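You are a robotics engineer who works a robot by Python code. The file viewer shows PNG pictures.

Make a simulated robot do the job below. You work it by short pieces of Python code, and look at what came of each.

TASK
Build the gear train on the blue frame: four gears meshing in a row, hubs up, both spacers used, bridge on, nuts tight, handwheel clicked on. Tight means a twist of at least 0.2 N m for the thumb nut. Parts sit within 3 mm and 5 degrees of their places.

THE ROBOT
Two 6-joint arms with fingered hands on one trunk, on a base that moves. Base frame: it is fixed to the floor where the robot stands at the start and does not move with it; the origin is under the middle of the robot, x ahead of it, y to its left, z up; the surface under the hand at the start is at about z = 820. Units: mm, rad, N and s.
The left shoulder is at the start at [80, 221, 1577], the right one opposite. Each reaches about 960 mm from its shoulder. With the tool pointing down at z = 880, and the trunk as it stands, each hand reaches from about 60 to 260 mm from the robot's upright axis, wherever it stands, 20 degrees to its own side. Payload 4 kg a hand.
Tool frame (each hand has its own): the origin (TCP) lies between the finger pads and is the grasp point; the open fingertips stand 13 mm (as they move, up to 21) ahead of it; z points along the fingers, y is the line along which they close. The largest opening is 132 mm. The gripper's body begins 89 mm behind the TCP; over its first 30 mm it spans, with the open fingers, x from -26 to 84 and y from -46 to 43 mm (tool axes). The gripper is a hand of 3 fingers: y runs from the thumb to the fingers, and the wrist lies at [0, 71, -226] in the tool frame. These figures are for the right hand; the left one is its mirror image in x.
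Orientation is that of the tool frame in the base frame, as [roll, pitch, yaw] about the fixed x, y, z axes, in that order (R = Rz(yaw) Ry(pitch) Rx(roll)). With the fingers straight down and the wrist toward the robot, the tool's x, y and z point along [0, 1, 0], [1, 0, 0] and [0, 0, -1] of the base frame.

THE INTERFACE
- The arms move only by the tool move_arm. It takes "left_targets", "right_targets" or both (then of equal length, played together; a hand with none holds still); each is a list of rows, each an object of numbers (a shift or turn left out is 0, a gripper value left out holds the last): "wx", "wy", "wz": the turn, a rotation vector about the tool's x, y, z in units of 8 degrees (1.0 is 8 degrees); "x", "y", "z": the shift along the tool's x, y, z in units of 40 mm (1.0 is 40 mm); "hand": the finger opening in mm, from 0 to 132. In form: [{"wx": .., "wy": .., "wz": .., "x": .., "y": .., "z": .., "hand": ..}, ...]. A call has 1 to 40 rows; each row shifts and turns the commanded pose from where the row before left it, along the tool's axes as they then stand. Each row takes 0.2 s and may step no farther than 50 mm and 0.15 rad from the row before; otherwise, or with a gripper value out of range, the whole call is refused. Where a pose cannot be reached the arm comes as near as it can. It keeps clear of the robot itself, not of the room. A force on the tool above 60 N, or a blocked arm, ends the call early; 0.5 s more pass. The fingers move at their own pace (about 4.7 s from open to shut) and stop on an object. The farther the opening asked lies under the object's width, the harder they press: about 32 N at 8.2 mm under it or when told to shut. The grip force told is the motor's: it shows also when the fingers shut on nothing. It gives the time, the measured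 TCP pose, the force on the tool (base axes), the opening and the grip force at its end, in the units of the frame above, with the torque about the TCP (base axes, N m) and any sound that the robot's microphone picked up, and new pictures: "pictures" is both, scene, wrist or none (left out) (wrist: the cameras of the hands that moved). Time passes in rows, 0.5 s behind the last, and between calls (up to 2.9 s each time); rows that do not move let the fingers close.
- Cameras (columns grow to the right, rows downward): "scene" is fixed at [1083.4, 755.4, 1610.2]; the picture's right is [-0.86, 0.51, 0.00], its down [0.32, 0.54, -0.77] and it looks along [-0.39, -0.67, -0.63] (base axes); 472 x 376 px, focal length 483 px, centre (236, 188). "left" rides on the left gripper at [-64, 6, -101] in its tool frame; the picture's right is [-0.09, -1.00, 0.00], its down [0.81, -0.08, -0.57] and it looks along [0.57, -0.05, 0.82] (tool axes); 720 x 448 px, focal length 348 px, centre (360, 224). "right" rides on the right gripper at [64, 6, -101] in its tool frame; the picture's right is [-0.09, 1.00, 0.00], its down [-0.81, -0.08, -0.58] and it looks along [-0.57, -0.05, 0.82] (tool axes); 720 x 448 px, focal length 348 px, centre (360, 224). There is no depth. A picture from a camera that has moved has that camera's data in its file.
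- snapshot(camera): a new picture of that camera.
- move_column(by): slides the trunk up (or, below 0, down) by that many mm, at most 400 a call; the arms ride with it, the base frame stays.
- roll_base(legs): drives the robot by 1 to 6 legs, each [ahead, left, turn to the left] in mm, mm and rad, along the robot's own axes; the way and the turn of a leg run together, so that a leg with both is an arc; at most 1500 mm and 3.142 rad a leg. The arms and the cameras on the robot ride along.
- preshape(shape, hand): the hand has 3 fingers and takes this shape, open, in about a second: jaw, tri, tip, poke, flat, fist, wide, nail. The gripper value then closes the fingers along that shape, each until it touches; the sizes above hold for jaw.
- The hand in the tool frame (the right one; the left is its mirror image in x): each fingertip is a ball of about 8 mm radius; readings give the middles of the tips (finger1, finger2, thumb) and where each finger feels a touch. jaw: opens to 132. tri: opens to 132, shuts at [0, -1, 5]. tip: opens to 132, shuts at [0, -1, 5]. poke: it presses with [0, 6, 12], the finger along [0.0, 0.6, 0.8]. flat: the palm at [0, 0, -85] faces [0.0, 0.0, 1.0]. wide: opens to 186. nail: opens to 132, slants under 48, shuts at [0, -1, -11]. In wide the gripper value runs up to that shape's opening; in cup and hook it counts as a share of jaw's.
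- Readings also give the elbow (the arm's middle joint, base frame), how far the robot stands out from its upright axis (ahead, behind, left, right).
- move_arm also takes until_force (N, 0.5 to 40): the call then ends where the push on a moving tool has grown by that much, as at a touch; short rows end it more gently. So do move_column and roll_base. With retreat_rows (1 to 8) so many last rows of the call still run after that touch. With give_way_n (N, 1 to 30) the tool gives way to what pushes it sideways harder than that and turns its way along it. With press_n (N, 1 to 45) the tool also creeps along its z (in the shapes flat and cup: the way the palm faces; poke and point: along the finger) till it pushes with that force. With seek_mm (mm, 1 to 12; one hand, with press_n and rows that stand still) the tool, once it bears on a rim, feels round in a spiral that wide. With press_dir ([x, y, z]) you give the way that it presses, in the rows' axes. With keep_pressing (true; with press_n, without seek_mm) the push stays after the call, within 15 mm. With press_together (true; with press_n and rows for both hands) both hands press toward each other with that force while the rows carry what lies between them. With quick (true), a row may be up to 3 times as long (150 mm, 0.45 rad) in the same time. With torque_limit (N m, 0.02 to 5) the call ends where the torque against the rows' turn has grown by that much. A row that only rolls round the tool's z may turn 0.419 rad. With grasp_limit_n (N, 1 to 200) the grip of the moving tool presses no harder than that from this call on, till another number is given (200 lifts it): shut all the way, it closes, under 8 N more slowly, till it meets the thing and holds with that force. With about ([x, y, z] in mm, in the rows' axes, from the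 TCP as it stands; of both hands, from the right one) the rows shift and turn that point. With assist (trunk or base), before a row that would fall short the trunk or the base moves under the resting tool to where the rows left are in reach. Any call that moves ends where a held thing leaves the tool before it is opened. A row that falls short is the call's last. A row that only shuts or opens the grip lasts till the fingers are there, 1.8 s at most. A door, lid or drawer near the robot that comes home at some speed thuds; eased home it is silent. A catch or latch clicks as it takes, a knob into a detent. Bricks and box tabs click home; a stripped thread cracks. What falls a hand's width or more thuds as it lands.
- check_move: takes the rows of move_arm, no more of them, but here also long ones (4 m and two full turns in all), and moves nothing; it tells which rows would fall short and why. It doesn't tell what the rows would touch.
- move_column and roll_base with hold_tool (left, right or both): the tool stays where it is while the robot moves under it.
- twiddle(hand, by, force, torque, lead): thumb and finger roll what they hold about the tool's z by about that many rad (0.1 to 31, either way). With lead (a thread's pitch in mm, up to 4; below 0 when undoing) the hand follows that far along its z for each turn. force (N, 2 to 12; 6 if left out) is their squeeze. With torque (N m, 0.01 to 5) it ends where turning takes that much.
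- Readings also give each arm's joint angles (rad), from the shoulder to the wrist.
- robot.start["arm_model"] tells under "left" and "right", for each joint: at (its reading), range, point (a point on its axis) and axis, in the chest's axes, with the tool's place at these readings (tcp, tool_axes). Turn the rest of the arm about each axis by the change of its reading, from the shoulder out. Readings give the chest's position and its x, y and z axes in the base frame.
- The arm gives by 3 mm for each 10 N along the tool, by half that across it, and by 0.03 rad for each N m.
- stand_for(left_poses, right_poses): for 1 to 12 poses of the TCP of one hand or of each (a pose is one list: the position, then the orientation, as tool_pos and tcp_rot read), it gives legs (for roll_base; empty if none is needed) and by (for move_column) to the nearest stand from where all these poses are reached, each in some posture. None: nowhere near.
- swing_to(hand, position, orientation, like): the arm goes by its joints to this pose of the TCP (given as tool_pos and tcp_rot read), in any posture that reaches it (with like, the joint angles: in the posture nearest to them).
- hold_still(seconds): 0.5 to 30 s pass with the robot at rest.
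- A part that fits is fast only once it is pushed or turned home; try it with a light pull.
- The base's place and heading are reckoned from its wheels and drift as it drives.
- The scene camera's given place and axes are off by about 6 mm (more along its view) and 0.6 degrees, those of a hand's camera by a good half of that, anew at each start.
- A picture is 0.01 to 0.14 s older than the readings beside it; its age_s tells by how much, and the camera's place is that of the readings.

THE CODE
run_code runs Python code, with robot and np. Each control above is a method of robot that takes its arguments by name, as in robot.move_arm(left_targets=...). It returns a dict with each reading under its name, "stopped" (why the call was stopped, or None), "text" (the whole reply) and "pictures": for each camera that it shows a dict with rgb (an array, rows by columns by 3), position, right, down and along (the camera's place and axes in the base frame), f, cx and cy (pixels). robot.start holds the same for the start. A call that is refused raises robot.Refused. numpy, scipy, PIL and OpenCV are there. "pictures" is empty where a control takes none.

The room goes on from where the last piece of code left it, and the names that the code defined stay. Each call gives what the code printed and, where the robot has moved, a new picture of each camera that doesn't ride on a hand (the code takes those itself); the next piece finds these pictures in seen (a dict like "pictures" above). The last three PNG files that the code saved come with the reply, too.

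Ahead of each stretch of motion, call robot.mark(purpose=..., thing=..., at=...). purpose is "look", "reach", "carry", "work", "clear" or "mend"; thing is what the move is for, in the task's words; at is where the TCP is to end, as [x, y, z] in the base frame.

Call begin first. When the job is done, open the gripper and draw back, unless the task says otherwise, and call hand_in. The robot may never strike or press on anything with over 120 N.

Request:
begin()

```text
The code runs in /workdir/runs/start0.
t: 0.0
left_tool_pos: [441.8, 593.4, 985.7]
left_tcp_rot: [-3.14, -0.001, 1.572]
left_force: [-0.5, -0.2, 0.0]
left_ft_torque: [0.03, -0.01, -0.01]
left_opening: 131.8
left_gripper_force: 0.1
left_shape: jaw
left_fingertips: [[-11.8, 73.4, 5.7], [11.9, 74.2, 4.2], [0.3, -75.5, 4.0]]
left_joint angles: [0.714, 0.555, 0.0, 0.935, -0.482, -2.007, -0.805]
left_elbow: [253.0, 369.2, 1276.5]
right_tool_pos: [620.1, -281.1, 987.2]
right_tcp_rot: [-3.138, 0.001, 1.572]
right_force: [-0.2, -0.4, -0.1]
right_ft_torque: [-0.02, -0.01, 0.02]
right_opening: 131.9
right_gripper_force: 0.0
right_shape: jaw
right_fingertips: [[12.7, 74.9, 5.5], [-11.7, 74.4, 4.3], [-0.2, -74.4, 3.9]]
right_joint angles: [0.101, 0.763, 0.0, 0.565, -0.072, -2.023, -0.11]
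right_elbow: [364.3, -249.2, 1333.5]
trunk travel left (down, up): [-829.0, 11.0]
robot x, y, heading: [-0.3, -1.5, 0.002]
stands out: [748.0, 290.0, 650.0, 324.0]
chest position: [5.3, 1.4, 1577.3]
chest axes: [[1.0, 0.0, -0.0032], [0.0, 1.0, -0.0008], [0.0032, 0.0008, 1.0]]
at 0 s; pictures: scene
```

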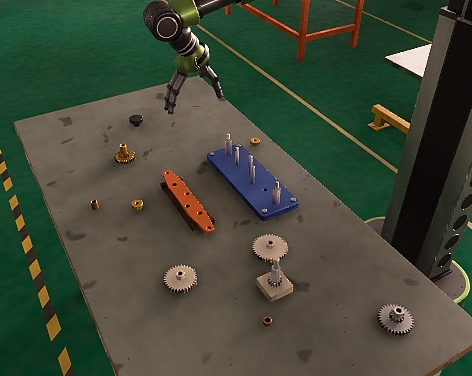

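```python
from PIL import Image
import json
print(robot.start.keys())
print(robot.start['text'])
print(robot.start['arm_model'])
def save(p,name,s=1):
    im=Image.fromarray(np.asarray(p['rgb']).astype(np.uint8))
    if s!=1: im=im.resize((int(im.width*s),int(im.height*s)),Image.LANCZOS)
    im.save(name)
P={}
for c in ['scene','left','right']:
    r=robot.snapshot(camera=c)
    P[c]=r['pictures'][c]
    print({k:v for k,v in P[c].items() if k!='rgb'})
save(P['scene'],'scene.png',3);save(P['left'],'left.png',2);save(P['right'],'right.png',2)
```

```text
dict_keys(['stopped', 'text', 't', 'left_tool_pos', 'left_tcp_rot', 'left_force', 'left_ft_torque', 'left_opening', 'left_gripper_force', 'left_shape', 'left_fingertips', 'left_joint angles', 'left_elbow', 'right_tool_pos', 'right_tcp_rot', 'right_force', 'right_ft_torque', 'right_opening', 'right_gripper_force', 'right_shape', 'right_fingertips', 'right_joint angles', 'right_elbow', 'trunk travel left (down, up)', 'robot x, y, heading', 'stands out', 'chest position', 'chest axes', 'pictures', 'arm_model'])
t: 0.0
left_tool_pos: [441.8, 593.4, 985.7]
left_tcp_rot: [-3.14, -0.001, 1.572]
left_force: [-0.5, -0.2, 0.0]
left_ft_torque: [0.03, -0.01, -0.01]
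left_opening: 131.8
left_gripper_force: 0.1
left_shape: jaw
left_fingertips: [[-11.8, 73.4, 5.7], [11.9, 74.2, 4.2], [0.3, -75.5, 4.0]]
left_joint angles: [0.714, 0.555, 0.0, 0.935, -0.482, -2.007, -0.805]
left_elbow: [253.0, 369.2, 1276.5]
right_tool_pos: [620.1, -281.1, 987.2]
right_tcp_rot: [-3.138, 0.001, 1.572]
right_force: [-0.2, -0.4, -0.1]
right_ft_torque: [-0.02, -0.01, 0.02]
right_opening: 131.9
right_gripper_force: 0.0
right_shape: jaw
right_fingertips: [[12.7, 74.9, 5.5], [-11.7, 74.4, 4.3], [-0.2, -74.4, 3.9]]
right_joint angles: [0.101, 0.763, 0.0, 0.565, -0.072, -2.023, -0.11]
right_elbow: [364.3, -249.2, 1333.5]
trunk travel left (down, up): [-829.0, 11.0]
robot x, y, heading: [-0.3, -1.5, 0.002]
stands out: [748.0, 290.0, 650.0, 324.0]
chest position: [5.3, 1.4, 1577.3]
chest axes: [[1.0, 0.0, -0.0032], [0.0, 1.0, -0.0008], [0.0032, 0.0008, 1.0]]
{'left': {'at': [0.71367, 0.55589, 0.0, 0.93637, -0.48206, -2.0073, -0.80407], 'range': [[-1.8675, 1.8675], [-1.15192, 2.16421], [0.0, 0.0], [0.03491, 2.56563], [-2.86234, 2.86234], [-2.00713, 2.00713], [-3.00197, 3.00197]], 'point': [[74.6, 219.4, 104.2], [75.0, 219.5, 0.6], [120.2, 258.5, -94.8], [249.9, 370.4, -297.3], [330.2, 439.9, -343.4], [505.6, 591.7, -361.0], [460.9, 591.8, -414.8]], 'axis': [[-0.0032, -0.0008, 1.0], [0.6546, -0.756, 0.0015], [0.0, 0.0, 0.0], [0.6546, -0.756, 0.0015], [-0.7539, -0.6526, 0.0756], [0.554, -0.6933, -0.4609], [0.6388, -0.0011, 0.7694]], 'slides': [False, False, False, False, False, False, False], 'tcp': [436.0, 592.0, -586.9], 'tool_axes': [[0.0002, 1.0, 0.0012], [1.0, -0.0002, 0.0052], [0.0052, 0.0012, -1.0]]}, 'right': {'at': [0.1014, 0.76358, 0.0, 0.56618, -0.07208, -2.02249, -0.10943], 'range': [[-1.8675, 1.8675], [-1.15192, 2.16421], [0.0, 0.0], [0.03491, 2.56563], [-2.86234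, 2.86234], [-2.00713, 2.00713], [-3.00197, 3.00197]], 'point': [[74.6, -222.2, 103.8], [75.0, -222.1, 0.2], [152.6, -229.9, -80.8], [361.0, -250.9, -243.6], [457.9, -260.7, -306.2], [682.8, -283.5, -361.1], [638.1, -283.5, -414.9]], 'axis': [[0.0032, 0.0008, -1.0], [-0.1012, -0.9949, -0.0011], [0.0, 0.0, 0.0], [-0.1012, -0.9949, -0.0011], [0.9669, -0.0981, -0.2357], [-0.084, -0.9941, 0.0689], [-0.6389, 0.0007, -0.7693]], 'slides': [False, False, False, False, False, False, False], 'tcp': [613.2, -283.3, -587.0], 'tool_axes': [[0.0, 1.0, 0.0009], [1.0, 0.0, 0.0051], [0.0051, 0.0009, -1.0]]}}
{'position': array([1083.4,  755.4, 1610.2]), 'right': array([-0.8619,  0.5071,  0.    ]), 'down': array([ 0.3205,  0.5449, -0.7748]), 'along': array([-0.3929, -0.6678, -0.6322]), 'f': 483.0, 'cx': 236.0, 'cy': 188.0, 'age_s': 0.085}
{'position': array([ 447. ,  530.4, 1086.5]), 'right': array([-9.956e-01, -9.360e-02, -2.000e-04]), 'down': array([-0.0766,  0.8139,  0.5759]), 'along': array([-0.0537,  0.5734, -0.8175]), 'f': 347.7, 'cx': 360.0, 'cy': 224.0, 'age_s': 0.048}
{'position': array([ 626.5, -217.6, 1086.2]), 'right': array([ 0.9956, -0.0941, -0.0022]), 'down': array([-0.0757, -0.8143,  0.5754]), 'along': array([-0.0559, -0.5727, -0.8179]), 'f': 347.7, 'cx': 360.0, 'cy': 224.0, 'age_s': 0.038}
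at 0 s; pictures: scene.png, left.png, right.png
```

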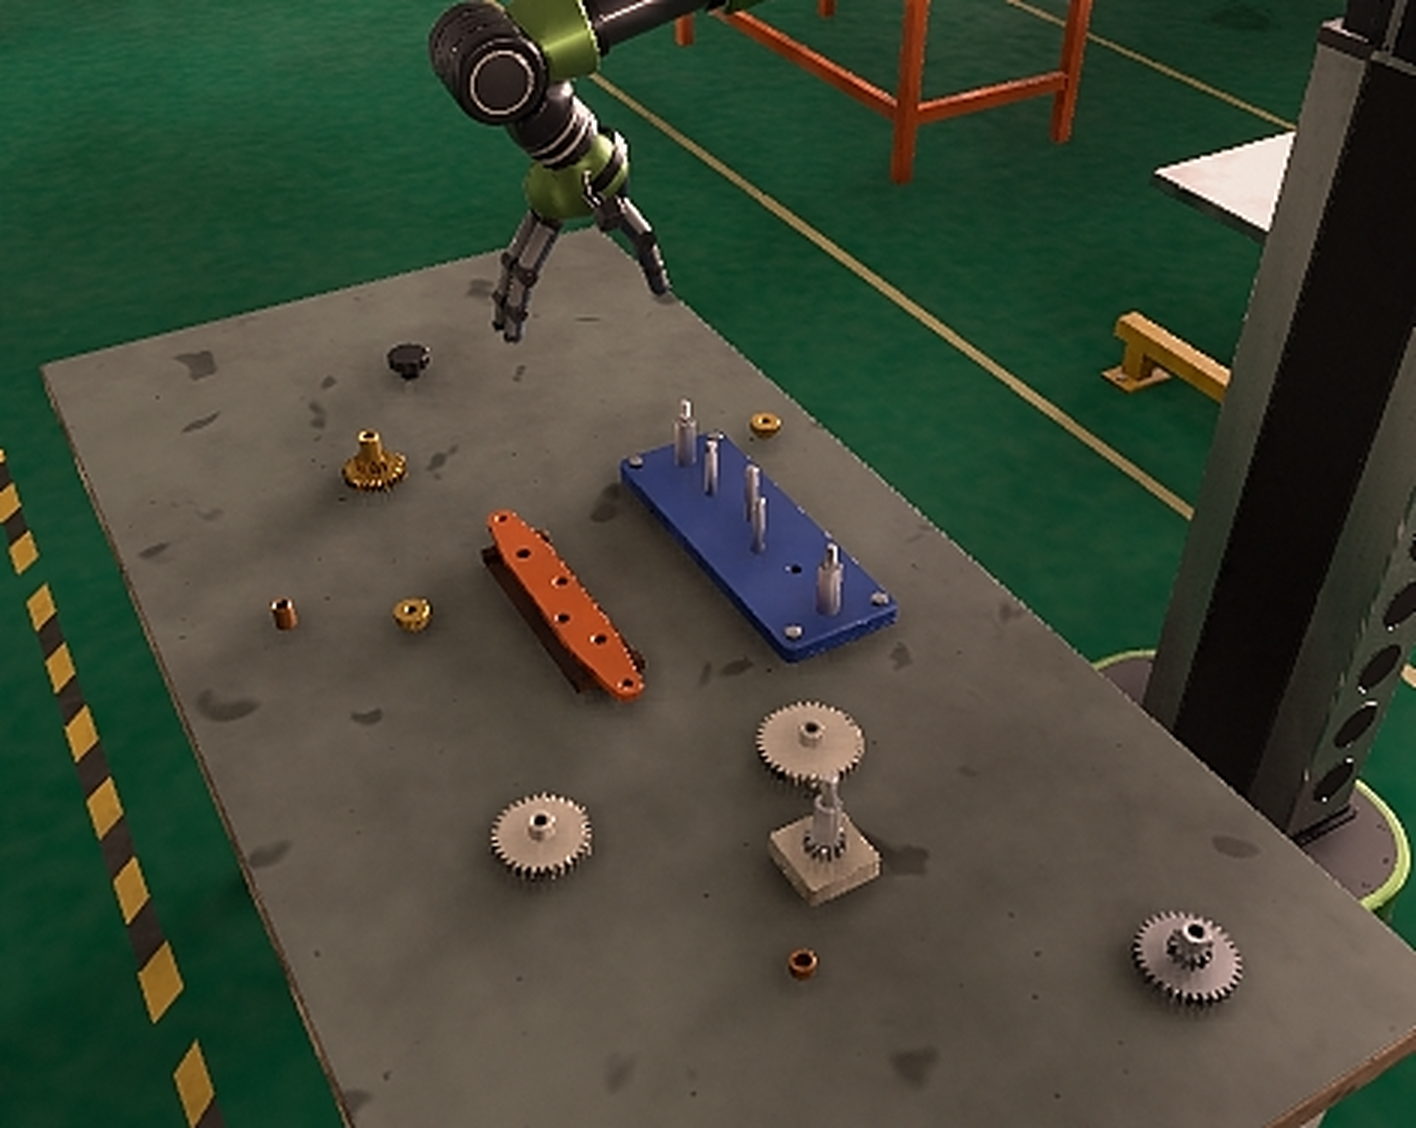

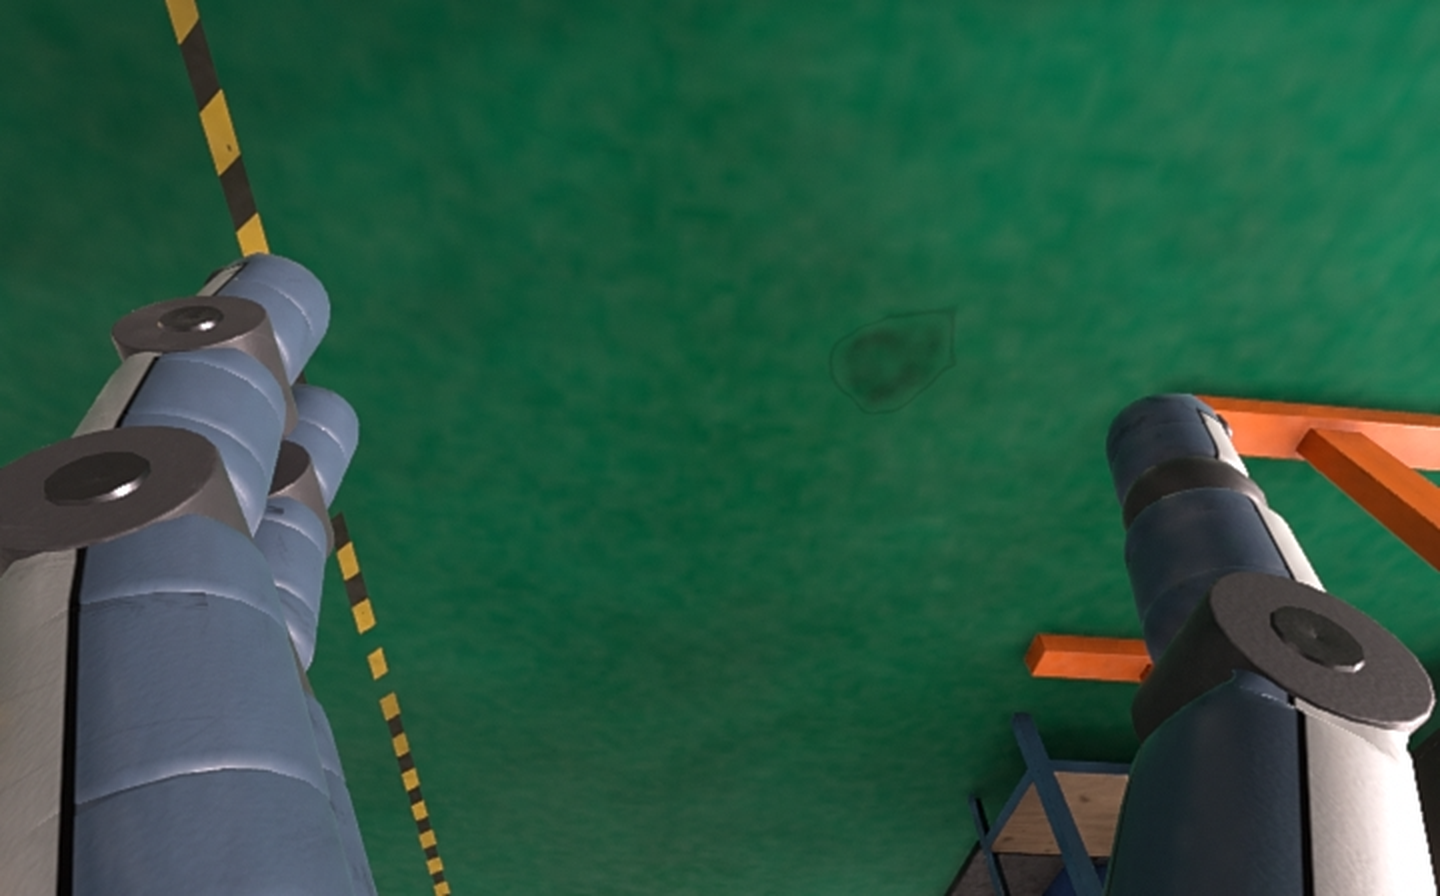

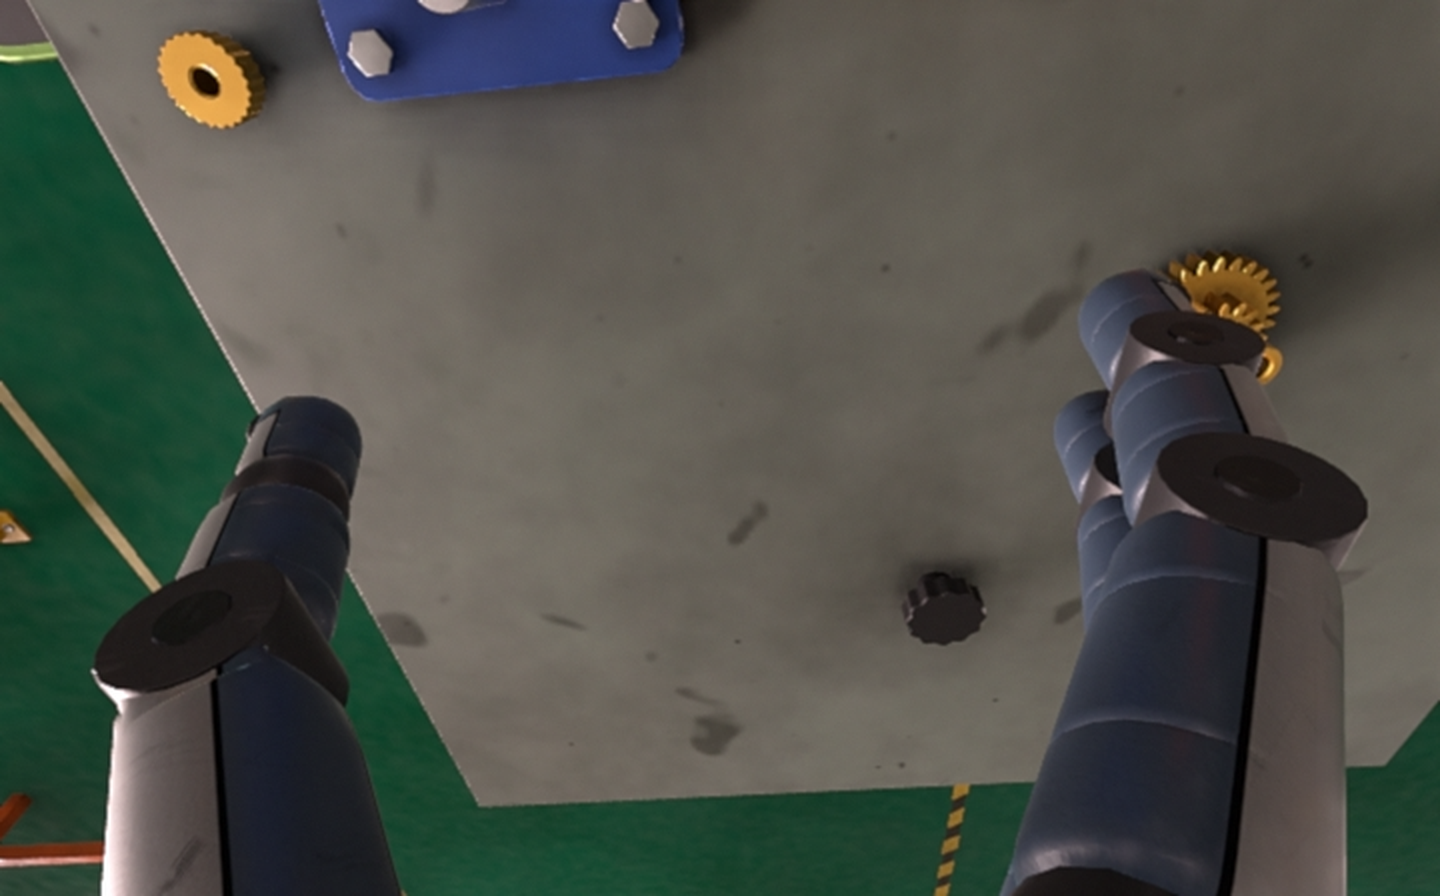

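```python
from scipy.spatial.transform import Rotation as Rot
import cv2
def ray(p,u,v):
    d=np.array(p['along'])+np.array(p['right'])*(u-p['cx'])/p['f']+np.array(p['down'])*(v-p['cy'])/p['f']
    return np.array(p['position'],float),d/np.linalg.norm(d)
def onz(p,u,v,z):
    o,d=ray(p,u,v); return o+d*(z-o[2])/d[2]
def proj(p,X):
    X=np.asarray(X,float)-np.array(p['position'])
    a=X@np.array(p['along'])
    return np.stack([p['cx']+p['f']*(X@np.array(p['right']))/a,p['cy']+p['f']*(X@np.array(p['down']))/a],-1)
def snap(c,n=1):
    acc=None
    for i in range(n):
        p=robot.snapshot(camera=c)['pictures'][c]
        a=np.asarray(p['rgb']).astype(float)
        acc=a if acc is None else acc+a
    p=dict(p); p['rgb']=acc/n
    return p
from PIL import ImageDraw
def crop(p,box,s,name,grid=None,gamma=1.0):
    a=np.clip(np.asarray(p['rgb']).astype(float),0,255)
    a=(a/255)**gamma*255
    im=Image.fromarray(a.astype(np.uint8)).crop(box)
    im=im.resize((im.width*s,im.height*s),Image.BICUBIC)
    if grid:
        d=ImageDraw.Draw(im)
        for u in range((box[0]//grid+1)*grid,box[2],grid):
            d.line([((u-box[0])*s,0),((u-box[0])*s,8)],fill=(255,255,0)); d.text(((u-box[0])*s+2,8),str(u),fill=(255,255,0))
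        for v in range((box[1]//grid+1)*grid,box[3],grid):
            d.line([(0,(v-box[1])*s),(8,(v-box[1])*s)],fill=(255,255,0)); d.text((10,(v-box[1])*s-5),str(v),fill=(255,255,0))
    if name: im.save(name)
    return im
S0=snap('scene',12)
print(robot.snapshot(camera='scene')['text'])
crop(S0,(150,120,310,245),9,'a.png',10)
crop(S0,(150,220,430,345),5,'b.png',10)
crop(S0,(80,105,170,220),9,'c.png',10)
for n,(u,v) in dict(wheel=(136,124),brass=(124.5,158),sp1=(95,207),nut1=(137.5,206),nut2=(255,142),g1=(180.5,280),g2=(270,249),block=(275,290),sp2=(267.5,323),g3=(396,320),postR=(228.5,153),postL=(276.5,202),hole=(265,190),brL=(209,228),brR=(167,173)).items():
    print(n,onz(S0,u,v,820).round(0))
```

```text
taken
wheel [ 700. -506.  820.]
brass [ 794. -352.  820.]
sp1 [ 930. -192.  820.]
nut1 [ 838. -142.  820.]
nut2 [ 436. -235.  820.]
g1 [847. 125. 820.]
g2 [636. 146. 820.]
block [691. 247. 820.]
sp2 [749. 306. 820.]
g3 [530. 427. 820.]
postR [ 531. -226.  820.]
postL [533.  20. 820.]
hole [532. -34. 820.]
brL [722.  17. 820.]
brR [ 720. -228.  820.]
at 0 s; pictures: a.png, b.png, c.png
```

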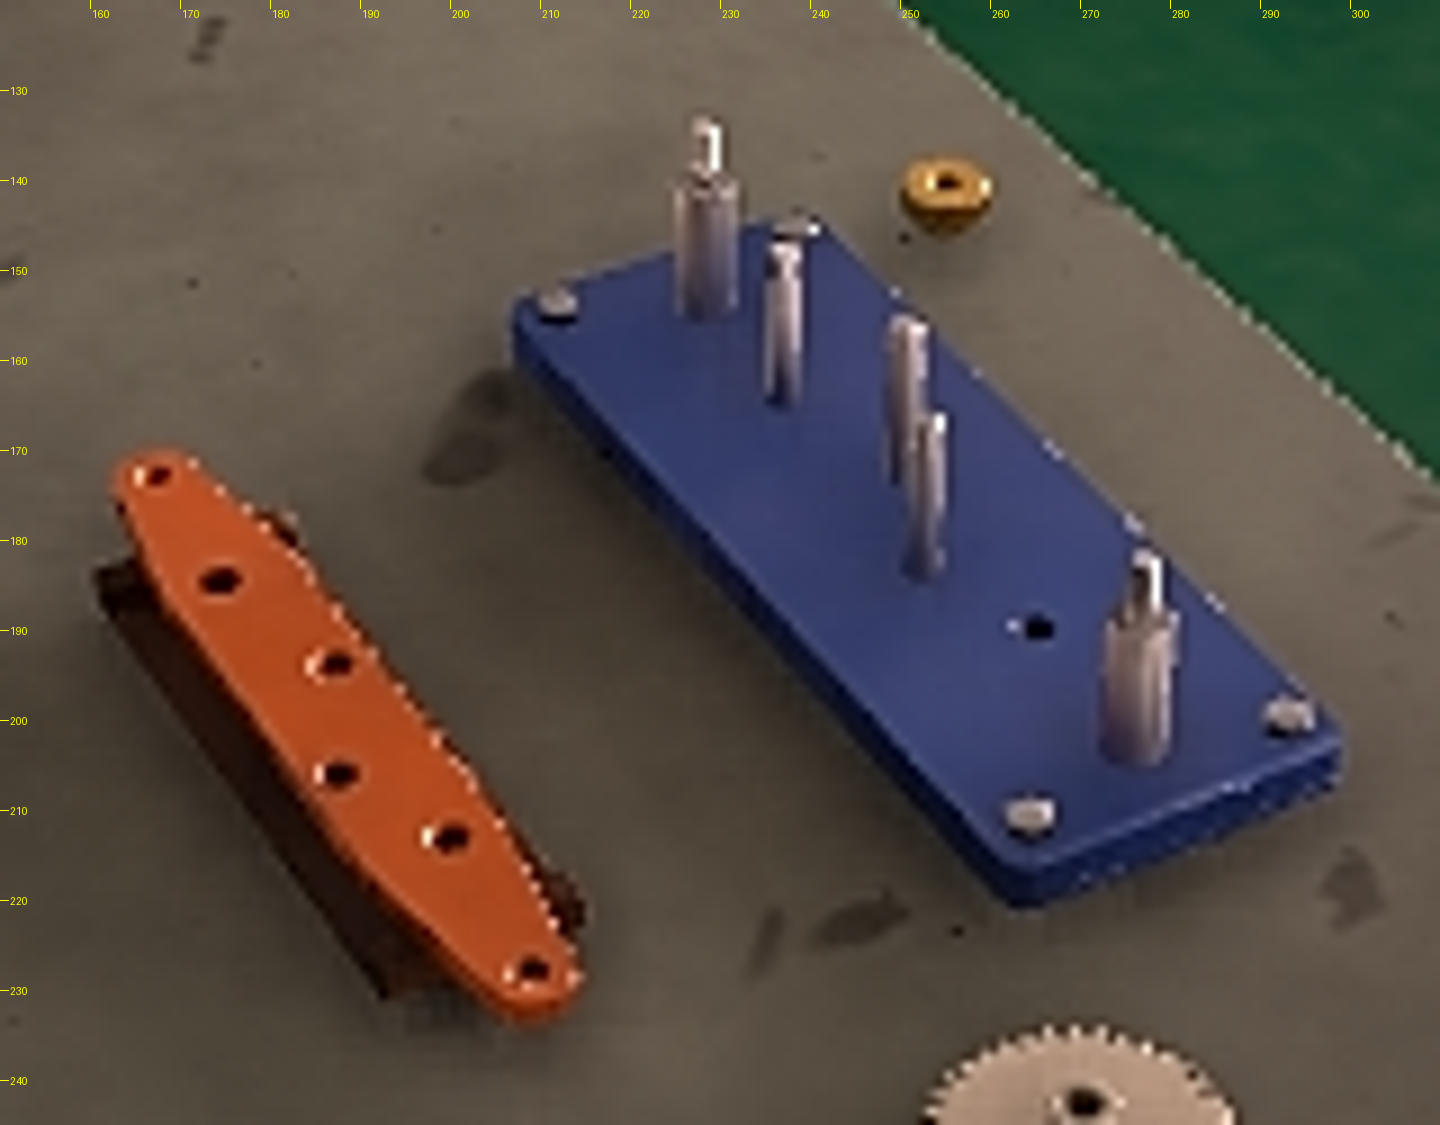

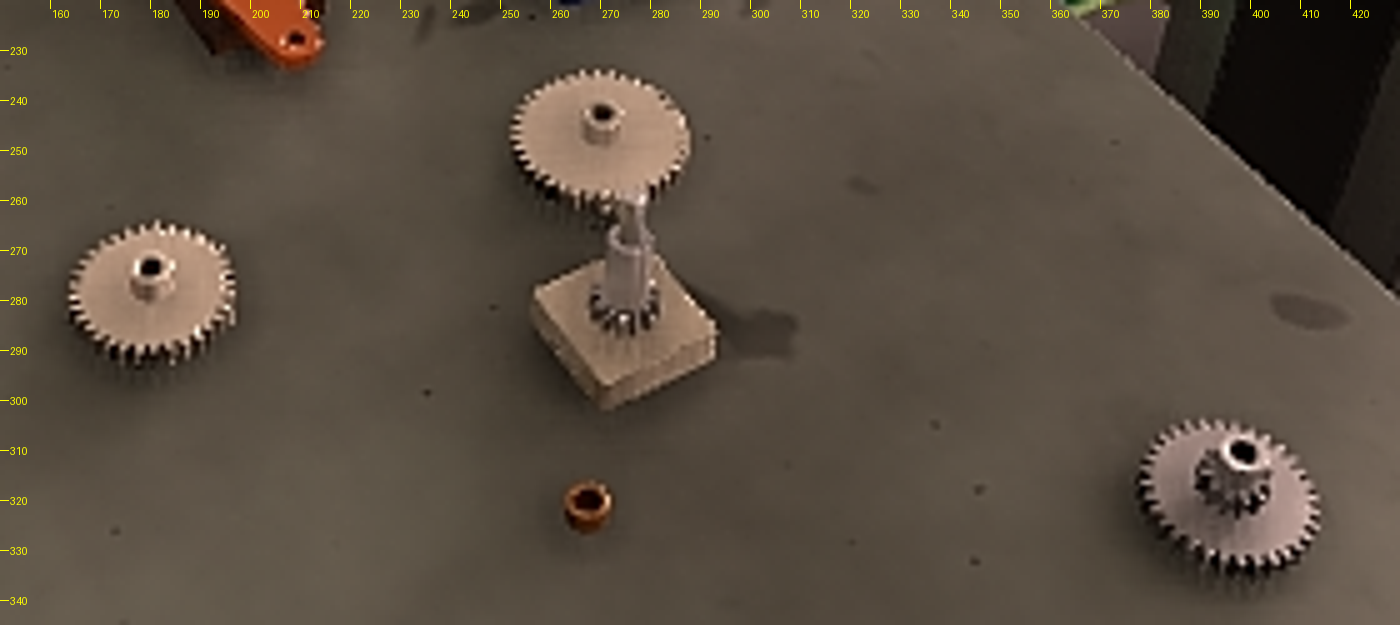

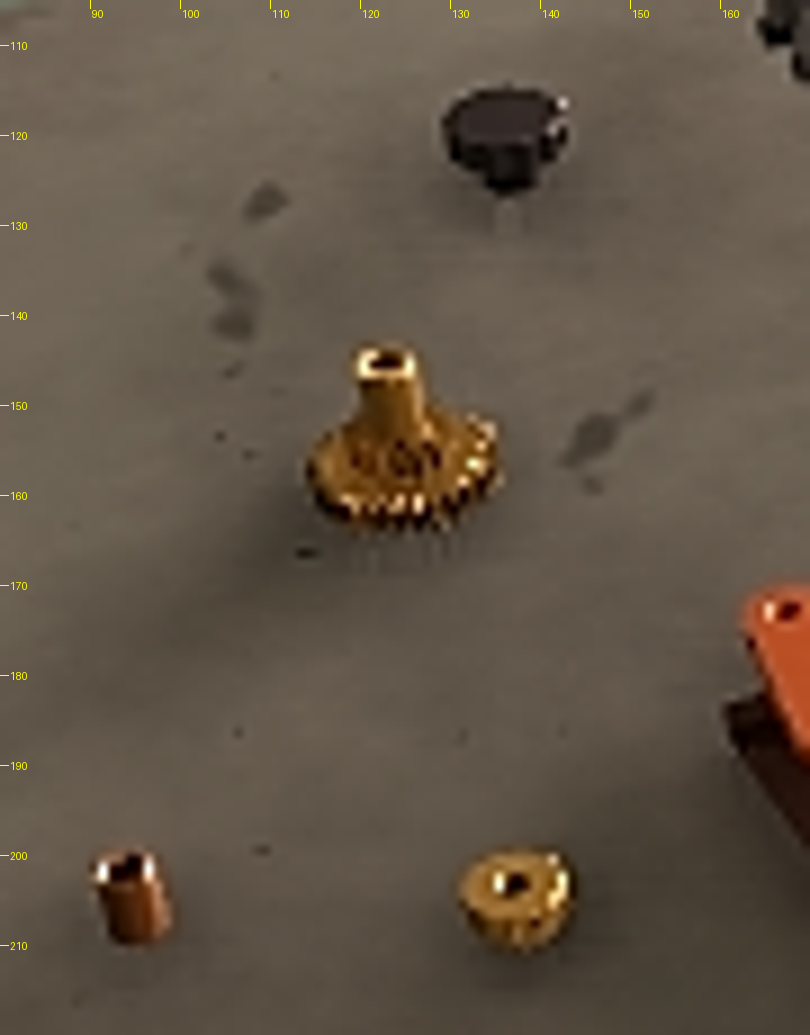

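```python
from scipy.optimize import least_squares
AM=robot.start['arm_model']
def fk_chest(side,q):
    m=AM[side]; R=np.eye(3); t=np.zeros(3); pts=[]
    for i in range(7):
        ax=np.array(m['axis'][i]); p=np.array(m['point'][i])
        pts.append(R@p+t)
        if np.linalg.norm(ax)<0.5: continue
        Ri=Rot.from_rotvec(ax/np.linalg.norm(ax)*(q[i]-m['at'][i])).as_matrix()
        t=t+R@(p-Ri@p); R=R@Ri
    T=np.array(m['tool_axes']).T
    return R@np.array(m['tcp'])+t, R@T, np.array(pts)
def Rdown(psi):
    # psi: turn (deg) about base z from the start orientation
    return Rot.from_euler('z',psi,degrees=True).as_matrix()@np.array([[0,1,0],[1,0,0],[0,0,-1.]])
IDX=[0,1,3,4,5,6]
def ik(side,pos,R,chest,q0,CA=np.eye(3)):
    m=AM[side]; lo=np.array(m['range'])[IDX,0]; hi=np.array(m['range'])[IDX,1]
    pc=CA.T@(np.array(pos,float)-chest); Rc=CA.T@R
    def f(x):
        q=np.zeros(7); q[IDX]=x
        p,Rr,_=fk_chest(side,q)
        return np.r_[p-pc,200*Rot.from_matrix(Rr@Rc.T).as_rotvec()]
    s=least_squares(f,np.clip(np.array(q0)[IDX],lo+1e-3,hi-1e-3),bounds=(lo,hi),max_nfev=40)
    q=np.zeros(7); q[IDX]=s.x
    return q,np.linalg.norm(s.fun)
# frame features
def px(x,y,box=(150,120),s=9): return box[0]+x/s,box[1]+y/s
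for n,(x,y) in dict(postR=(706,300),a3=(783,398),a2=(903,478),a1=(924,568),hole=(1035,627),postL=(1134,742)).items():
    print(n,onz(S0,*px(x,y),836).round(1))
print('tops')
for z in (880,890,900):
  print(z,[onz(S0,*px(x,y),z).round(1)[:2] for x,y in [(707,128),(785,252),(908,325),(928,422),(1147,560)]])
print('bridge')
for z in (840,850,860):
  B=np.array([onz(S0,*px(x,y),z)[:2] for x,y in [(154,475),(220,580),(333,664),(338,773),(447,836),(530,970)]])
  print(z,B.round(1).tolist(),np.linalg.norm(np.diff(B,axis=0),axis=1).round(1),np.linalg.norm(B[0]-B[-1]))
print('table',[onz(S0,u/3,v/3,820).round(0) for u,v in [(42,367),(597,228),(1416,975),(355,1128),(1270,1128)]])
for n,(a,b,z) in dict(g2=((510,133),(692,137),830),g1=((67,295),(237,285),830),g3=((1137,485),(1321,505),830)).items():
    A=onz(S0,*px(*a,(150,220),5),z);B=onz(S0,*px(*b,(150,220),5),z);print(n,((A+B)/2).round(1),np.linalg.norm(A-B))
A=onz(S0,*px(305,472,(80,105),9),830);B=onz(S0,*px(500,452,(80,105),9),830);print('brass',(A+B)/2,np.linalg.norm(A-B))
print('wheel',onz(P['right'],472.5,305,845),'nut2',onz(P['right'],103,40,835),onz(S0,*px(946,182),835),onz(S0,*px(506,117,(80,105),9),845))
print('bolts',onz(P['right'],184,26,840),onz(P['right'],318,12,840),onz(S0,*px(795,226),840),onz(S0,*px(557,300),840))
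```

```text
postR [ 543.1 -204.4  836. ]
a3 [ 548.5 -148.5  836. ]
a2 [538.2 -96.7 836. ]
a1 [555.3 -57.8 836. ]
hole [542.5 -19.5 836. ]
postL [546.3  35.4 836. ]
tops
880 [array([ 527.9, -229.4]), array([ 541.4, -159.4]), array([ 529.7, -109.4]), array([549.6, -66.7]), array([531.7,  16. ])]
890 [array([ 535.5, -215.9]), array([ 548.8, -146.9]), array([537.2, -97.5]), array([556.9, -55.5]), array([539.2,  26.1])]
900 [array([ 543.1, -202.4]), array([ 556.3, -134.4]), array([544.8, -85.7]), array([564.2, -44.2]), array([546.8,  36.2])]
bridge
840 [[728.5, -204.3], [732.5, -150.0], [721.2, -100.4], [740.1, -58.6], [726.4, -21.4], [731.4, 34.6]] [54.5 50.9 45.8 39.7 56.2] 238.8683643469101
850 [[733.1, -191.8], [737.1, -138.2], [725.9, -89.2], [744.6, -48.0], [731.0, -11.3], [735.9, 43.9]] [53.8 50.2 45.2 39.1 55.4] 235.76698335045592
860 [[737.7, -179.4], [741.6, -126.5], [730.6, -78.1], [749.0, -37.5], [735.7, -1.2], [740.5, 53.3]] [53.  49.5 44.6 38.6 54.7] 232.6656023540016
table [array([1023., -707.,  820.]), array([ 383., -699.,  820.]), array([413., 509., 820.]), array([1034.,  265.,  820.]), array([574., 536., 820.])]
g2 [638.2 148.5 830. ] 80.7983798106664
g1 [848.3 127.9 830. ] 70.44914782992588
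g3 [536.  429.1 830. ] 68.84245878479447
brass [ 794.34299306 -345.42636784  830.        ] 59.26116224000562
wheel [ 714.09023954 -496.95077119  845.        ] nut2 [ 458.0134654  -233.78806001  835.        ] [ 443.34148631 -223.6312255   835.        ] [ 698.82257682 -497.87181294  845.        ]
bolts [ 515.3345638  -230.80001091  840.        ] [ 599.1072204  -231.26146953  840.        ] [ 501.68570299 -220.31711623  840.        ] [ 585.31535726 -222.69335161  840.        ]
at 0 s; pictures: none, as the robot has not moved
```

```python
T_R=dict(sp1=[938,-195,838],wheel=[708,-497,840],brass=[802,-348,855],nut1=[846,-143,835],nut2=[452,-230,835],bridge=[738,-88,840],postR=[552,-208,900],a3=[558,-152,850],a3h=[558,-152,960],postL=[555,32,900],hole=[551,-23,920])
T_L=dict(sp2=[757,303,832],block=[699,244,870],g3=[543,426,850],g2=[646,145,840],a3=[558,-152,870],a2=[547,-100,850],a2h=[547,-100,960],hole=[551,-23,880],postL=[555,32,900])
import time
t0=time.time()
for bx,cz in [(100,1330),(150,1330),(150,1270)]:
    ch=np.array([5.3+bx,1.4,cz])
    print('== base x',bx,'chest z',cz)
    for side,T in (('right',T_R),('left',T_L)):
        for n,p in T.items():
            s=''
            for psi in range(-150,151,30):
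                q0=np.array(AM[side]['at']); q0[1]=0;q0[3]=1.0;q0[5]=-1.2
                q,e=ik(side,p,Rdown(psi),ch,q0)
                s+=(' %4d'%psi) if e<1 else '    .'
            print(side[0],n.ljust(7),s)
print(time.time()-t0)
```

```text
== base x 100 chest z 1330
r sp1         .    .    .    .    .    .    .    .    .    .    .
r wheel    -150 -120  -90    .  -30    .   30   60   90  120    .
r brass    -150 -120  -90    .    .    .    .   60   90  120  150
r nut1     -150 -120  -90    .    .    .    .    .    .  120  150
r nut2     -150 -120    .    .    .    .    .    .    .  120  150
r bridge   -150 -120  -90  -60    .    .    .    .   90  120  150
r postR    -150 -120    .    .    .    .    .    .    .  120  150
r a3       -150 -120  -90    .    .    .    .    .    .  120  150
r a3h      -150 -120    .    .    .    .    .    .    .    .  150
r postL       . -120  -90    .    .    .    .    .    .    .  150
r hole        . -120  -90    .    .    .    .    .    .    .  150
l sp2      -150 -120  -90  -60    .    .    .    .   90  120  150
l block    -150 -120  -90    .    .    .    .    .   90  120  150
l g3          . -120  -90  -60    .    .    .    .    .  120  150
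l g2       -150 -120    .    .    .    .    .    .   90  120  150
l a3       -150    .    .    .    .    .    .   60   90  120    .
l a2       -150    .    .    .    .    .    .   60   90  120    .
l a2h      -150    .    .    .    .    .    .    .   90  120    .
l hole     -150    .    .    .    .    .    .   60   90  120    .
l postL    -150    .    .    .    .    .    .    .   90  120    .
== base x 150 chest z 1330
r sp1      -150    .    .    .    .    .    .    .    .    .  150
r wheel    -150 -120    .    .    .    .    .   60   90  120    .
r brass    -150 -120  -90    .    .    .    .   60   90  120  150
r nut1     -150 -120  -90  -60    .    .    .   60   90  120  150
r nut2     -150 -120    .    .    .    .    .    .    .  120  150
r bridge   -150 -120  -90    .    .    .    .    .    .  120  150
r postR    -150 -120    .    .    .    .    .    .    .  120  150
r a3       -150 -120  -90    .    .    .    .    .    .  120  150
r a3h      -150 -120    .    .    .    .    .    .    .    .  150
r postL       . -120  -90    .    .    .    .    .    .    .  150
r hole        . -120  -90    .    .    .    .    .    .    .  150
l sp2      -150 -120  -90    .    .    .    .    .   90  120  150
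l block    -150 -120  -90    .    .    .    .    .    .  120  150
l g3          . -120  -90  -60    .    .    .    .    .    .  150
l g2       -150 -120    .    .    .    .    .    .   90  120  150
l a3       -150    .    .    .    .    .    .   60   90  120    .
l a2       -150    .    .    .    .    .    .   60   90  120    .
l a2h         .    .    .    .    .    .    .    .   90  120    .
l hole     -150    .    .    .    .    .    .   60   90  120    .
l postL    -150    .    .    .    .    .    .    .   90  120    .
== base x 150 chest z 1270
r sp1      -150 -120    .    .    .    .    .    .    .  120  150
r wheel    -150 -120    .    .    .    .    .   60   90  120    .
r brass    -150 -120    .    .    .    .    .    .   90  120  150
r nut1     -150 -120  -90  -60    .    .   30    .   90  120  150
r nut2        . -120    .    .    .    .    .    .    .  120    .
r bridge   -150 -120  -90    .    .    .    .    .    .  120  150
r postR    -150 -120    .    .    .    .    .    .    .    .  150
r a3       -150 -120    .    .    .    .    .    .    .  120  150
r a3h      -150    .    .    .    .    .    .    .    .    .    .
r postL       . -120  -90    .    .    .    .    .    .    .    .
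r hole        . -120    .    .    .    .    .    .    .    .    .
l sp2      -150 -120  -90    .    .    .    .    .    .  120  150
l block    -150 -120    .    .    .    .    .    .    .  120  150
l g3          . -120  -90    .    .    .    .    .    .    .  150
l g2       -150 -120    .    .    .    .    .    .   90  120  150
l a3       -150    .    .    .    .    .    .   60   90  120    .
l a2       -150    .    .    .    .    .    .   60   90  120    .
l a2h         .    .    .    .    .    .    .    .   90  120    .
l hole     -150    .    .    .    .    .    .    .   90  120    .
l postL    -150    .    .    .    .    .    .    .   90  120    .
12.594716548919678
at 0 s; pictures: none, as the robot has not moved
```

```python
def rpy(R): return Rot.from_matrix(R).as_euler('xyz')
np.set_printoptions(suppress=True,precision=3,linewidth=170)
for bx,by,cz in [(170,0,1320),(170,-40,1320)]:
    ch=np.array([5.3+bx,1.4+by,cz])
    print('== base',bx,by,'chest z',cz)
    for side,T,sg in (('right',T_R,1),('left',T_L,-1),('left',T_L,1)):
        for n,p in T.items():
            out=[]
            q=np.array([0,0,0,1.2,0,-1.2,0.]); q[6]=-sg*2.2*(1 if side=='right' else -1)
            q135,e=ik(side,p,Rdown(sg*135),ch,q)
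            for psi in range(80,211,10):
                qq,e=ik(side,p,Rdown(sg*psi),ch,q135)
                if e<0.5: out.append(sg*psi)
            el=fk_chest(side,q135)[2][3]+ch
            print(side[0],n.ljust(7),(out[0],out[-1]) if out else None,q135.round(2),'elbow',el.round(0))
rp=[list(T_R[k])+list(rpy(Rdown(a))) for k,a in (('sp1',150),('wheel',120),('bridge',180),('nut2',135),('a3h',150))]
lp=[list(T_L[k])+list(rpy(Rdown(a))) for k,a in (('sp2',120),('g3',150),('a2',100),('a3',100))]
print(robot.stand_for(left_poses=lp,right_poses=rp))
print('base disc',[onz(S0,u/3,v/3,z).round(0) for z in (100,200) for u,v in [(1095,663),(1150,655),(1408,850),(1365,908),(1365,783),(1295,845),(1352,812)]])
```

```text
== base 170 0 chest z 1320
r sp1     (110, 170) [-0.12  0.81  0.    0.79 -0.58 -1.19 -2.13] elbow [ 547. -185. 1091.]
r wheel   (80, 140) [ 0.51  0.27  0.    1.7  -0.19 -1.29 -2.88] elbow [ 370. -286.  969.]
r brass   (80, 150) [ 0.15  0.38  0.    1.57 -0.4  -1.38 -2.55] elbow [ 425. -247.  987.]
r nut1    (80, 180) [-0.23  0.52  0.    1.3  -0.58 -1.43 -2.16] elbow [ 464. -171. 1014.]
r nut2    (100, 170) [-0.26 -0.6   0.    2.49 -0.59 -1.51 -2.17] elbow [  77. -267.  989.]
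r bridge  (100, 180) [-0.4   0.29  0.    1.67 -0.64 -1.63 -2.11] elbow [ 383. -166.  972.]
r postR   (120, 170) [-0.24 -0.19  0.    2.42 -0.6  -1.78 -2.38] elbow [ 218. -229.  945.]
r a3      (110, 180) [-0.43 -0.2   0.    2.26 -0.66 -1.74 -2.15] elbow [ 219. -235.  945.]
r a3h     (140, 180) [-0.43 -0.02  0.    2.46 -0.73 -2.01 -2.4 ] elbow [ 277. -208.  944.]
r postL   (150, 210) [-0.87  0.11  0.    2.07 -0.81 -2.01 -1.94] elbow [ 303. -159.  952.]
r hole    (150, 200) [-0.78  0.03  0.    2.23 -0.81 -2.01 -2.06] elbow [ 287. -185.  947.]
l sp2     (-80, -160) [ 0.07  0.24  0.    1.71 -0.44 -1.41 -2.48] elbow [376. 230. 965.]
l block   (-90, -160) [-0.07  0.13  0.    1.98 -0.5  -1.6  -2.44] elbow [336. 215. 954.]
l g3      (-80, -130) [ 0.57 -0.18  0.    2.25 -0.14 -1.39 -2.95] elbow [225. 204. 945.]
l g2      (-110, -180) [-0.35  0.02  0.    2.02 -0.62 -1.67 -2.19] elbow [293. 206. 946.]
l a3      (-140, -210) [-1.02  0.34  0.    1.66 -0.77 -2.01 -1.7 ] elbow [336.  83. 980.]
l a2      (-140, -210) [-0.98  0.21  0.    1.8  -0.77 -2.01 -1.72] elbow [315. 125. 962.]
l a2h     (-170, -210) [-0.99  0.24  0.    2.04 -0.88 -2.01 -1.95] elbow [320. 115. 966.]
l hole    (-140, -210) [-0.86  0.09  0.    2.05 -0.79 -2.01 -1.9 ] elbow [297. 168. 950.]
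l postL   (-140, -200) [-0.75  0.03  0.    2.19 -0.79 -2.01 -2.04] elbow [286. 189. 947.]
l sp2     (90, 180) [ 0.28  0.28  0.    1.65  0.6  -1.55  2.18] elbow [387. 260. 971.]
l block   (100, 170) [ 0.18  0.14  0.    1.96  0.56 -1.64  2.35] elbow [340. 237. 955.]
l g3      (140, 200) [ 0.81 -0.01  0.    2.08  0.77 -1.96  1.89] elbow [274. 245. 945.]
l g2      (80, 160) [-0.08 -0.04  0.    2.08  0.43 -1.48  2.52] elbow [275. 219. 944.]
l a3      (80, 120) [-0.83  0.15  0.    1.94  0.1  -1.38  3.  ] elbow [314. 153. 955.]
l a2      (80, 120) [-0.76  0.01  0.    2.04  0.12 -1.35  3.  ] elbow [282. 192. 946.]
l a2h     (80, 120) [-0.8   0.18  0.    2.22  0.05 -1.69  3.  ] elbow [323. 147. 958.]
l hole    (80, 130) [-0.64 -0.07  0.    2.24  0.11 -1.47  3.  ] elbow [261. 214. 944.]
l postL   (80, 140) [-0.5  -0.11  0.    2.34  0.18 -1.56  2.92] elbow [249. 223. 944.]
== base 170 -40 chest z 1320
r sp1     (120, 170) [-0.18  0.84  0.    0.73 -0.6  -1.2  -2.06] elbow [ 551. -206. 1100.]
r wheel   (80, 140) [ 0.43  0.22  0.    1.76 -0.23 -1.32 -2.81] elbow [ 360. -310.  963.]
r brass   (80, 160) [ 0.07  0.37  0.    1.59 -0.44 -1.41 -2.48] elbow [ 422. -273.  985.]
r nut1    (80, 180) [-0.3   0.55  0.    1.24 -0.61 -1.45 -2.09] elbow [ 469. -193. 1021.]
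r nut2    (110, 180) [-0.49 -0.55  0.    2.46 -0.66 -1.66 -2.01] elbow [ 107. -338.  980.]
r bridge  (100, 190) [-0.47  0.33  0.    1.61 -0.66 -1.66 -2.04] elbow [ 391. -189.  978.]
r postR   (120, 180) [-0.39 -0.16  0.    2.39 -0.66 -1.85 -2.29] elbow [ 232. -269.  944.]
r a3      (120, 190) [-0.55 -0.14  0.    2.22 -0.7  -1.81 -2.07] elbow [ 238. -269.  944.]
r a3h     (150, 180) [-0.55 -0.01  0.    2.42 -0.78 -2.01 -2.31] elbow [ 281. -242.  945.]
r postL   (150, 210) [-0.93  0.18  0.    1.97 -0.81 -2.01 -1.88] elbow [ 314. -177.  958.]
r hole    (150, 200) [-0.85  0.09  0.    2.15 -0.82 -2.01 -1.99] elbow [ 298. -208.  950.]
l sp2     (-80, -150) [ 0.16  0.25  0.    1.7  -0.4  -1.37 -2.55] elbow [379. 201. 967.]
l block   (-90, -160) [ 0.03  0.12  0.    1.98 -0.45 -1.56 -2.51] elbow [336. 184. 953.]
l g3      (-80, -130) [ 0.66 -0.12  0.    2.19 -0.11 -1.38 -3.  ] elbow [245. 176. 944.]
l g2      (-100, -170) [-0.24 -0.01  0.    2.05 -0.58 -1.62 -2.27] elbow [283. 173. 945.]
l a3      (-140, -210) [-0.98  0.26  0.    1.79 -0.78 -2.01 -1.76] elbow [325.  71. 968.]
l a2      (-140, -210) [-0.93  0.14  0.    1.9  -0.78 -2.01 -1.78] elbow [304. 110. 954.]
l a2h     (-170, -210) [-0.94  0.17  0.    2.14 -0.87 -2.01 -2.01] elbow [311. 100. 957.]
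l hole    (-140, -200) [-0.79  0.03  0.    2.13 -0.79 -2.01 -1.97] elbow [286. 146. 947.]
l postL   (-140, -190) [-0.66 -0.02  0.    2.25 -0.77 -2.   -2.11] elbow [275. 163. 945.]
l sp2     (100, 180) [ 0.36  0.32  0.    1.6   0.63 -1.58  2.11] elbow [394. 235. 976.]
l block   (110, 180) [ 0.28  0.16  0.    1.93  0.6  -1.68  2.28] elbow [346. 208. 957.]
l g3      (140, 210) [ 0.88  0.06  0.    1.99  0.78 -2.    1.83] elbow [290. 229. 949.]
l g2      (90, 160) [ 0.04 -0.04  0.    2.08  0.49 -1.53  2.43] elbow [274. 182. 944.]
l a3      (80, 120) [-0.77  0.07  0.    2.03  0.11 -1.4   3.  ] elbow [299. 135. 950.]
l a2      (80, 120) [-0.71 -0.06  0.    2.12  0.12 -1.37  3.  ] elbow [264. 170. 944.]
l a2h     (80, 120) [-0.73  0.11  0.    2.3   0.08 -1.72  3.  ] elbow [311. 128. 952.]
l hole    (80, 130) [-0.55 -0.13  0.    2.3   0.15 -1.49  2.95] elbow [243. 187. 944.]
l postL   (90, 140) [-0.37 -0.15  0.    2.39  0.26 -1.58  2.82] elbow [233. 189. 944.]
{'stopped': None, 'text': 'legs: [[225.0, 0.0, 0.0]]\nby: -200.0', 'legs': [[225.0, 0.0, 0.0]], 'by': -200.0, 'pictures': {}}
base disc [array([-242., -336.,  100.]), array([-327., -307.,  100.]), array([-352.,  149.,  100.]), array([-226.,  185.,  100.]), array([-398.,   39.,  100.]), array([-229.,   67.,  100.]), array([-341.,   66.,  100.]), array([-154., -264.,  200.]), array([-233., -236.,  200.]), array([-257.,  189.,  200.]), array([-139.,  222.,  200.]), array([-300.,   86.,  200.]), array([-142.,  113.,  200.]), array([-246.,  112.,  200.])]
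at 0 s; pictures: scene
```

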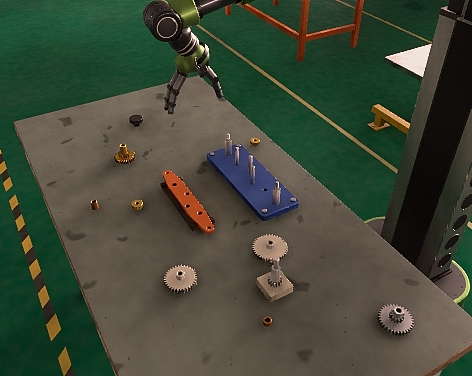

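```python
from scipy.spatial.transform import Slerp
from scipy.interpolate import PchipInterpolator
last=dict(robot.start)
def Rof(r,s): return Rot.from_euler('xyz',r[s+'_tcp_rot']).as_matrix()
CMD={s:[np.array(last[s+'_tool_pos'],float),Rof(last,s)] for s in ('left','right')}
LOG=[]; PIC={}
def psi_of(R): return np.degrees(np.arctan2(R[1,1],R[0,1]))
def path(side,wps,n=None,step=32,astep=0.125,ease=True):
    """wps: list of (pos,R); smooth curve from the commanded pose; returns poses"""
    ps=[CMD[side][0]]+[np.array(w[0],float) for w in wps]; Rs=[CMD[side][1]]+[w[1] for w in wps]
    d=[max(np.linalg.norm(ps[i+1]-ps[i])/step,Rot.from_matrix(Rs[i].T@Rs[i+1]).magnitude()/astep,1e-3) for i in range(len(wps))]
    s=np.r_[0,np.cumsum(d)]
    if n is None: n=max(1,int(np.ceil(s[-1]))+(1 if ease and s[-1]>1 else 0))
    w=np.ones(n)
    if ease and n>=3: w[0]=w[-1]=0.5
    t=np.clip(np.cumsum(w)/w.sum()*s[-1],0,s[-1])
    pp=PchipInterpolator(s,np.array(ps))(t); RR=Slerp(s,Rot.from_matrix(Rs))(t).as_matrix()
    return list(zip(pp,RR))
def rows_of(side,poses,hand=None):
    p,R=CMD[side]; rows=[]
    for i,(p2,R2) in enumerate(poses):
        d=R.T@(p2-p)/40; w=Rot.from_matrix(R.T@R2).as_rotvec()/np.radians(8)
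        row=dict(x=float(d[0]),y=float(d[1]),z=float(d[2]),wx=float(w[0]),wy=float(w[1]),wz=float(w[2]))
        h=hand[i] if isinstance(hand,(list,np.ndarray)) else hand
        if h is not None: row['hand']=float(h)
        rows.append(row); p,R=p2,R2
    return rows
def show(r,sides=('left','right')):
    print('t',r.get('t'),'stopped:',r['stopped'])
    for s in sides:
        R=Rof(r,s)
        print(s,'pos',r[s+'_tool_pos'],'cmd',CMD[s][0].round(1),'psi %.1f'%psi_of(R),'z',R[:2,2].round(3),'F',r[s+'_force'],'T',r[s+'_ft_torque'],'open',r[s+'_opening'],'grip',r[s+'_gripper_force'])
        print('   tips',r[s+'_fingertips'],'q',r[s+'_joint angles'])
    known=set(robot.start.keys())
    for l in r['text'].split('\n'):
        if l.split(':')[0] not in known: print('  >',l)
def go(left=None,right=None,lh=None,rh=None,check=False,**kw):
    global last
    a={}
    if left is not None: a['left_targets']=rows_of('left',left,lh)
    if right is not None: a['right_targets']=rows_of('right',right,rh)
    if check:
        print(robot.check_move(**a)['text']); return
    r=robot.move_arm(**a,**kw); last=r
    for s,ps in (('left',left),('right',right)):
        if ps is not None: CMD[s]=[ps[-1][0].copy(),ps[-1][1].copy()]
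    LOG.append(({s:[CMD[s][0].copy(),CMD[s][1].copy()] for s in CMD},{k:v for k,v in r.items() if k!='pictures'}))
    show(r,[s for s,ps in (('left',left),('right',right)) if ps is not None])
    return r
def pic(side,name,n=4,s=2):
    p=snap(side,n); p['side']=side
    if side!='scene':
        p['tcp']=np.array(last[side+'_tool_pos']); p['R']=Rof(last,side); p['cmd']=[CMD[side][0].copy(),CMD[side][1].copy()]; p['tips']=last[side+'_fingertips']
    PIC[name]=p
    if s: save(p,name+'.png',s)
    return p
pic('right','R0',s=0); pic('left','L0',s=0)
print(PIC['R0']['position'],P['right']['position'])
pr=path('right',[([660,-262,987],Rdown(75)),([720,-235,987],Rdown(150))],n=22)
pl=path('left',[([500,480,986],Rdown(-70)),([565,350,986],Rdown(-140))],n=22)
go(left=pl,right=pr,check=True)
for side,pp in (('right',pr),('left',pl)):
    q=np.array(AM[side]['at'])
    for p_,R_ in pp[::2]:
        q,e=ik(side,p_,R_,np.array([5.3,1.4,1577.3]),q); print(side,q.round(2),round(e,1))
```

```text
[ 626.5 -217.6 1086.2] [ 626.5 -217.6 1086.2]
every row is in reach
left fingertips at the last pose, as now bent (base frame): [[499.0, 311.0, 983.0], [515.0, 293.0, 983.0], [621.0, 397.0, 984.0]]
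right fingertips at the last pose, as now bent (base frame): [[647.0, -210.0, 982.0], [659.0, -189.0, 982.0], [782.0, -274.0, 984.0]]
right [ 0.09  0.81  0.    0.47 -0.11 -1.97 -0.16] 0.0
right [ 0.06  0.82  0.    0.44 -0.25 -1.92 -0.37] 0.0
right [ 0.03  0.81  0.    0.46 -0.38 -1.87 -0.59] 0.0
right [-0.    0.78  0.    0.53 -0.5  -1.8  -0.8 ] 0.0
right [-0.03  0.74  0.    0.6  -0.59 -1.72 -1.01] 0.0
right [-0.04  0.69  0.    0.68 -0.66 -1.62 -1.21] 0.0
right [-0.06  0.66  0.    0.75 -0.7  -1.49 -1.42] 0.0
right [-0.06  0.62  0.    0.81 -0.71 -1.36 -1.62] 0.0
right [-0.06  0.6   0.    0.85 -0.68 -1.21 -1.83] 0.0
right [-0.05  0.59  0.    0.87 -0.61 -1.06 -2.06] 0.0
right [-0.04  0.59  0.    0.86 -0.49 -0.92 -2.32] 0.0
left [ 0.7   0.55  0.    0.93 -0.5  -1.98 -0.84] 0.0
left [ 0.64  0.49  0.    1.03 -0.58 -1.93 -1.02] 0.0
left [ 0.58  0.43  0.    1.13 -0.64 -1.86 -1.19] 0.0
left [ 0.52  0.37  0.    1.21 -0.68 -1.77 -1.35] 0.0
left [ 0.46  0.32  0.    1.29 -0.7  -1.68 -1.51] 0.0
left [ 0.41  0.28  0.    1.35 -0.7  -1.58 -1.66] 0.0
left [ 0.36  0.24  0.    1.41 -0.68 -1.48 -1.81] 0.0
left [ 0.31  0.2   0.    1.46 -0.64 -1.37 -1.96] 0.0
left [ 0.27  0.18  0.    1.49 -0.58 -1.27 -2.13] 0.0
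left [ 0.23  0.16  0.    1.51 -0.5  -1.17 -2.31] 0.0
left [ 0.2   0.15  0.    1.52 -0.39 -1.09 -2.51] 0.0
at 0 s; pictures: scene
```

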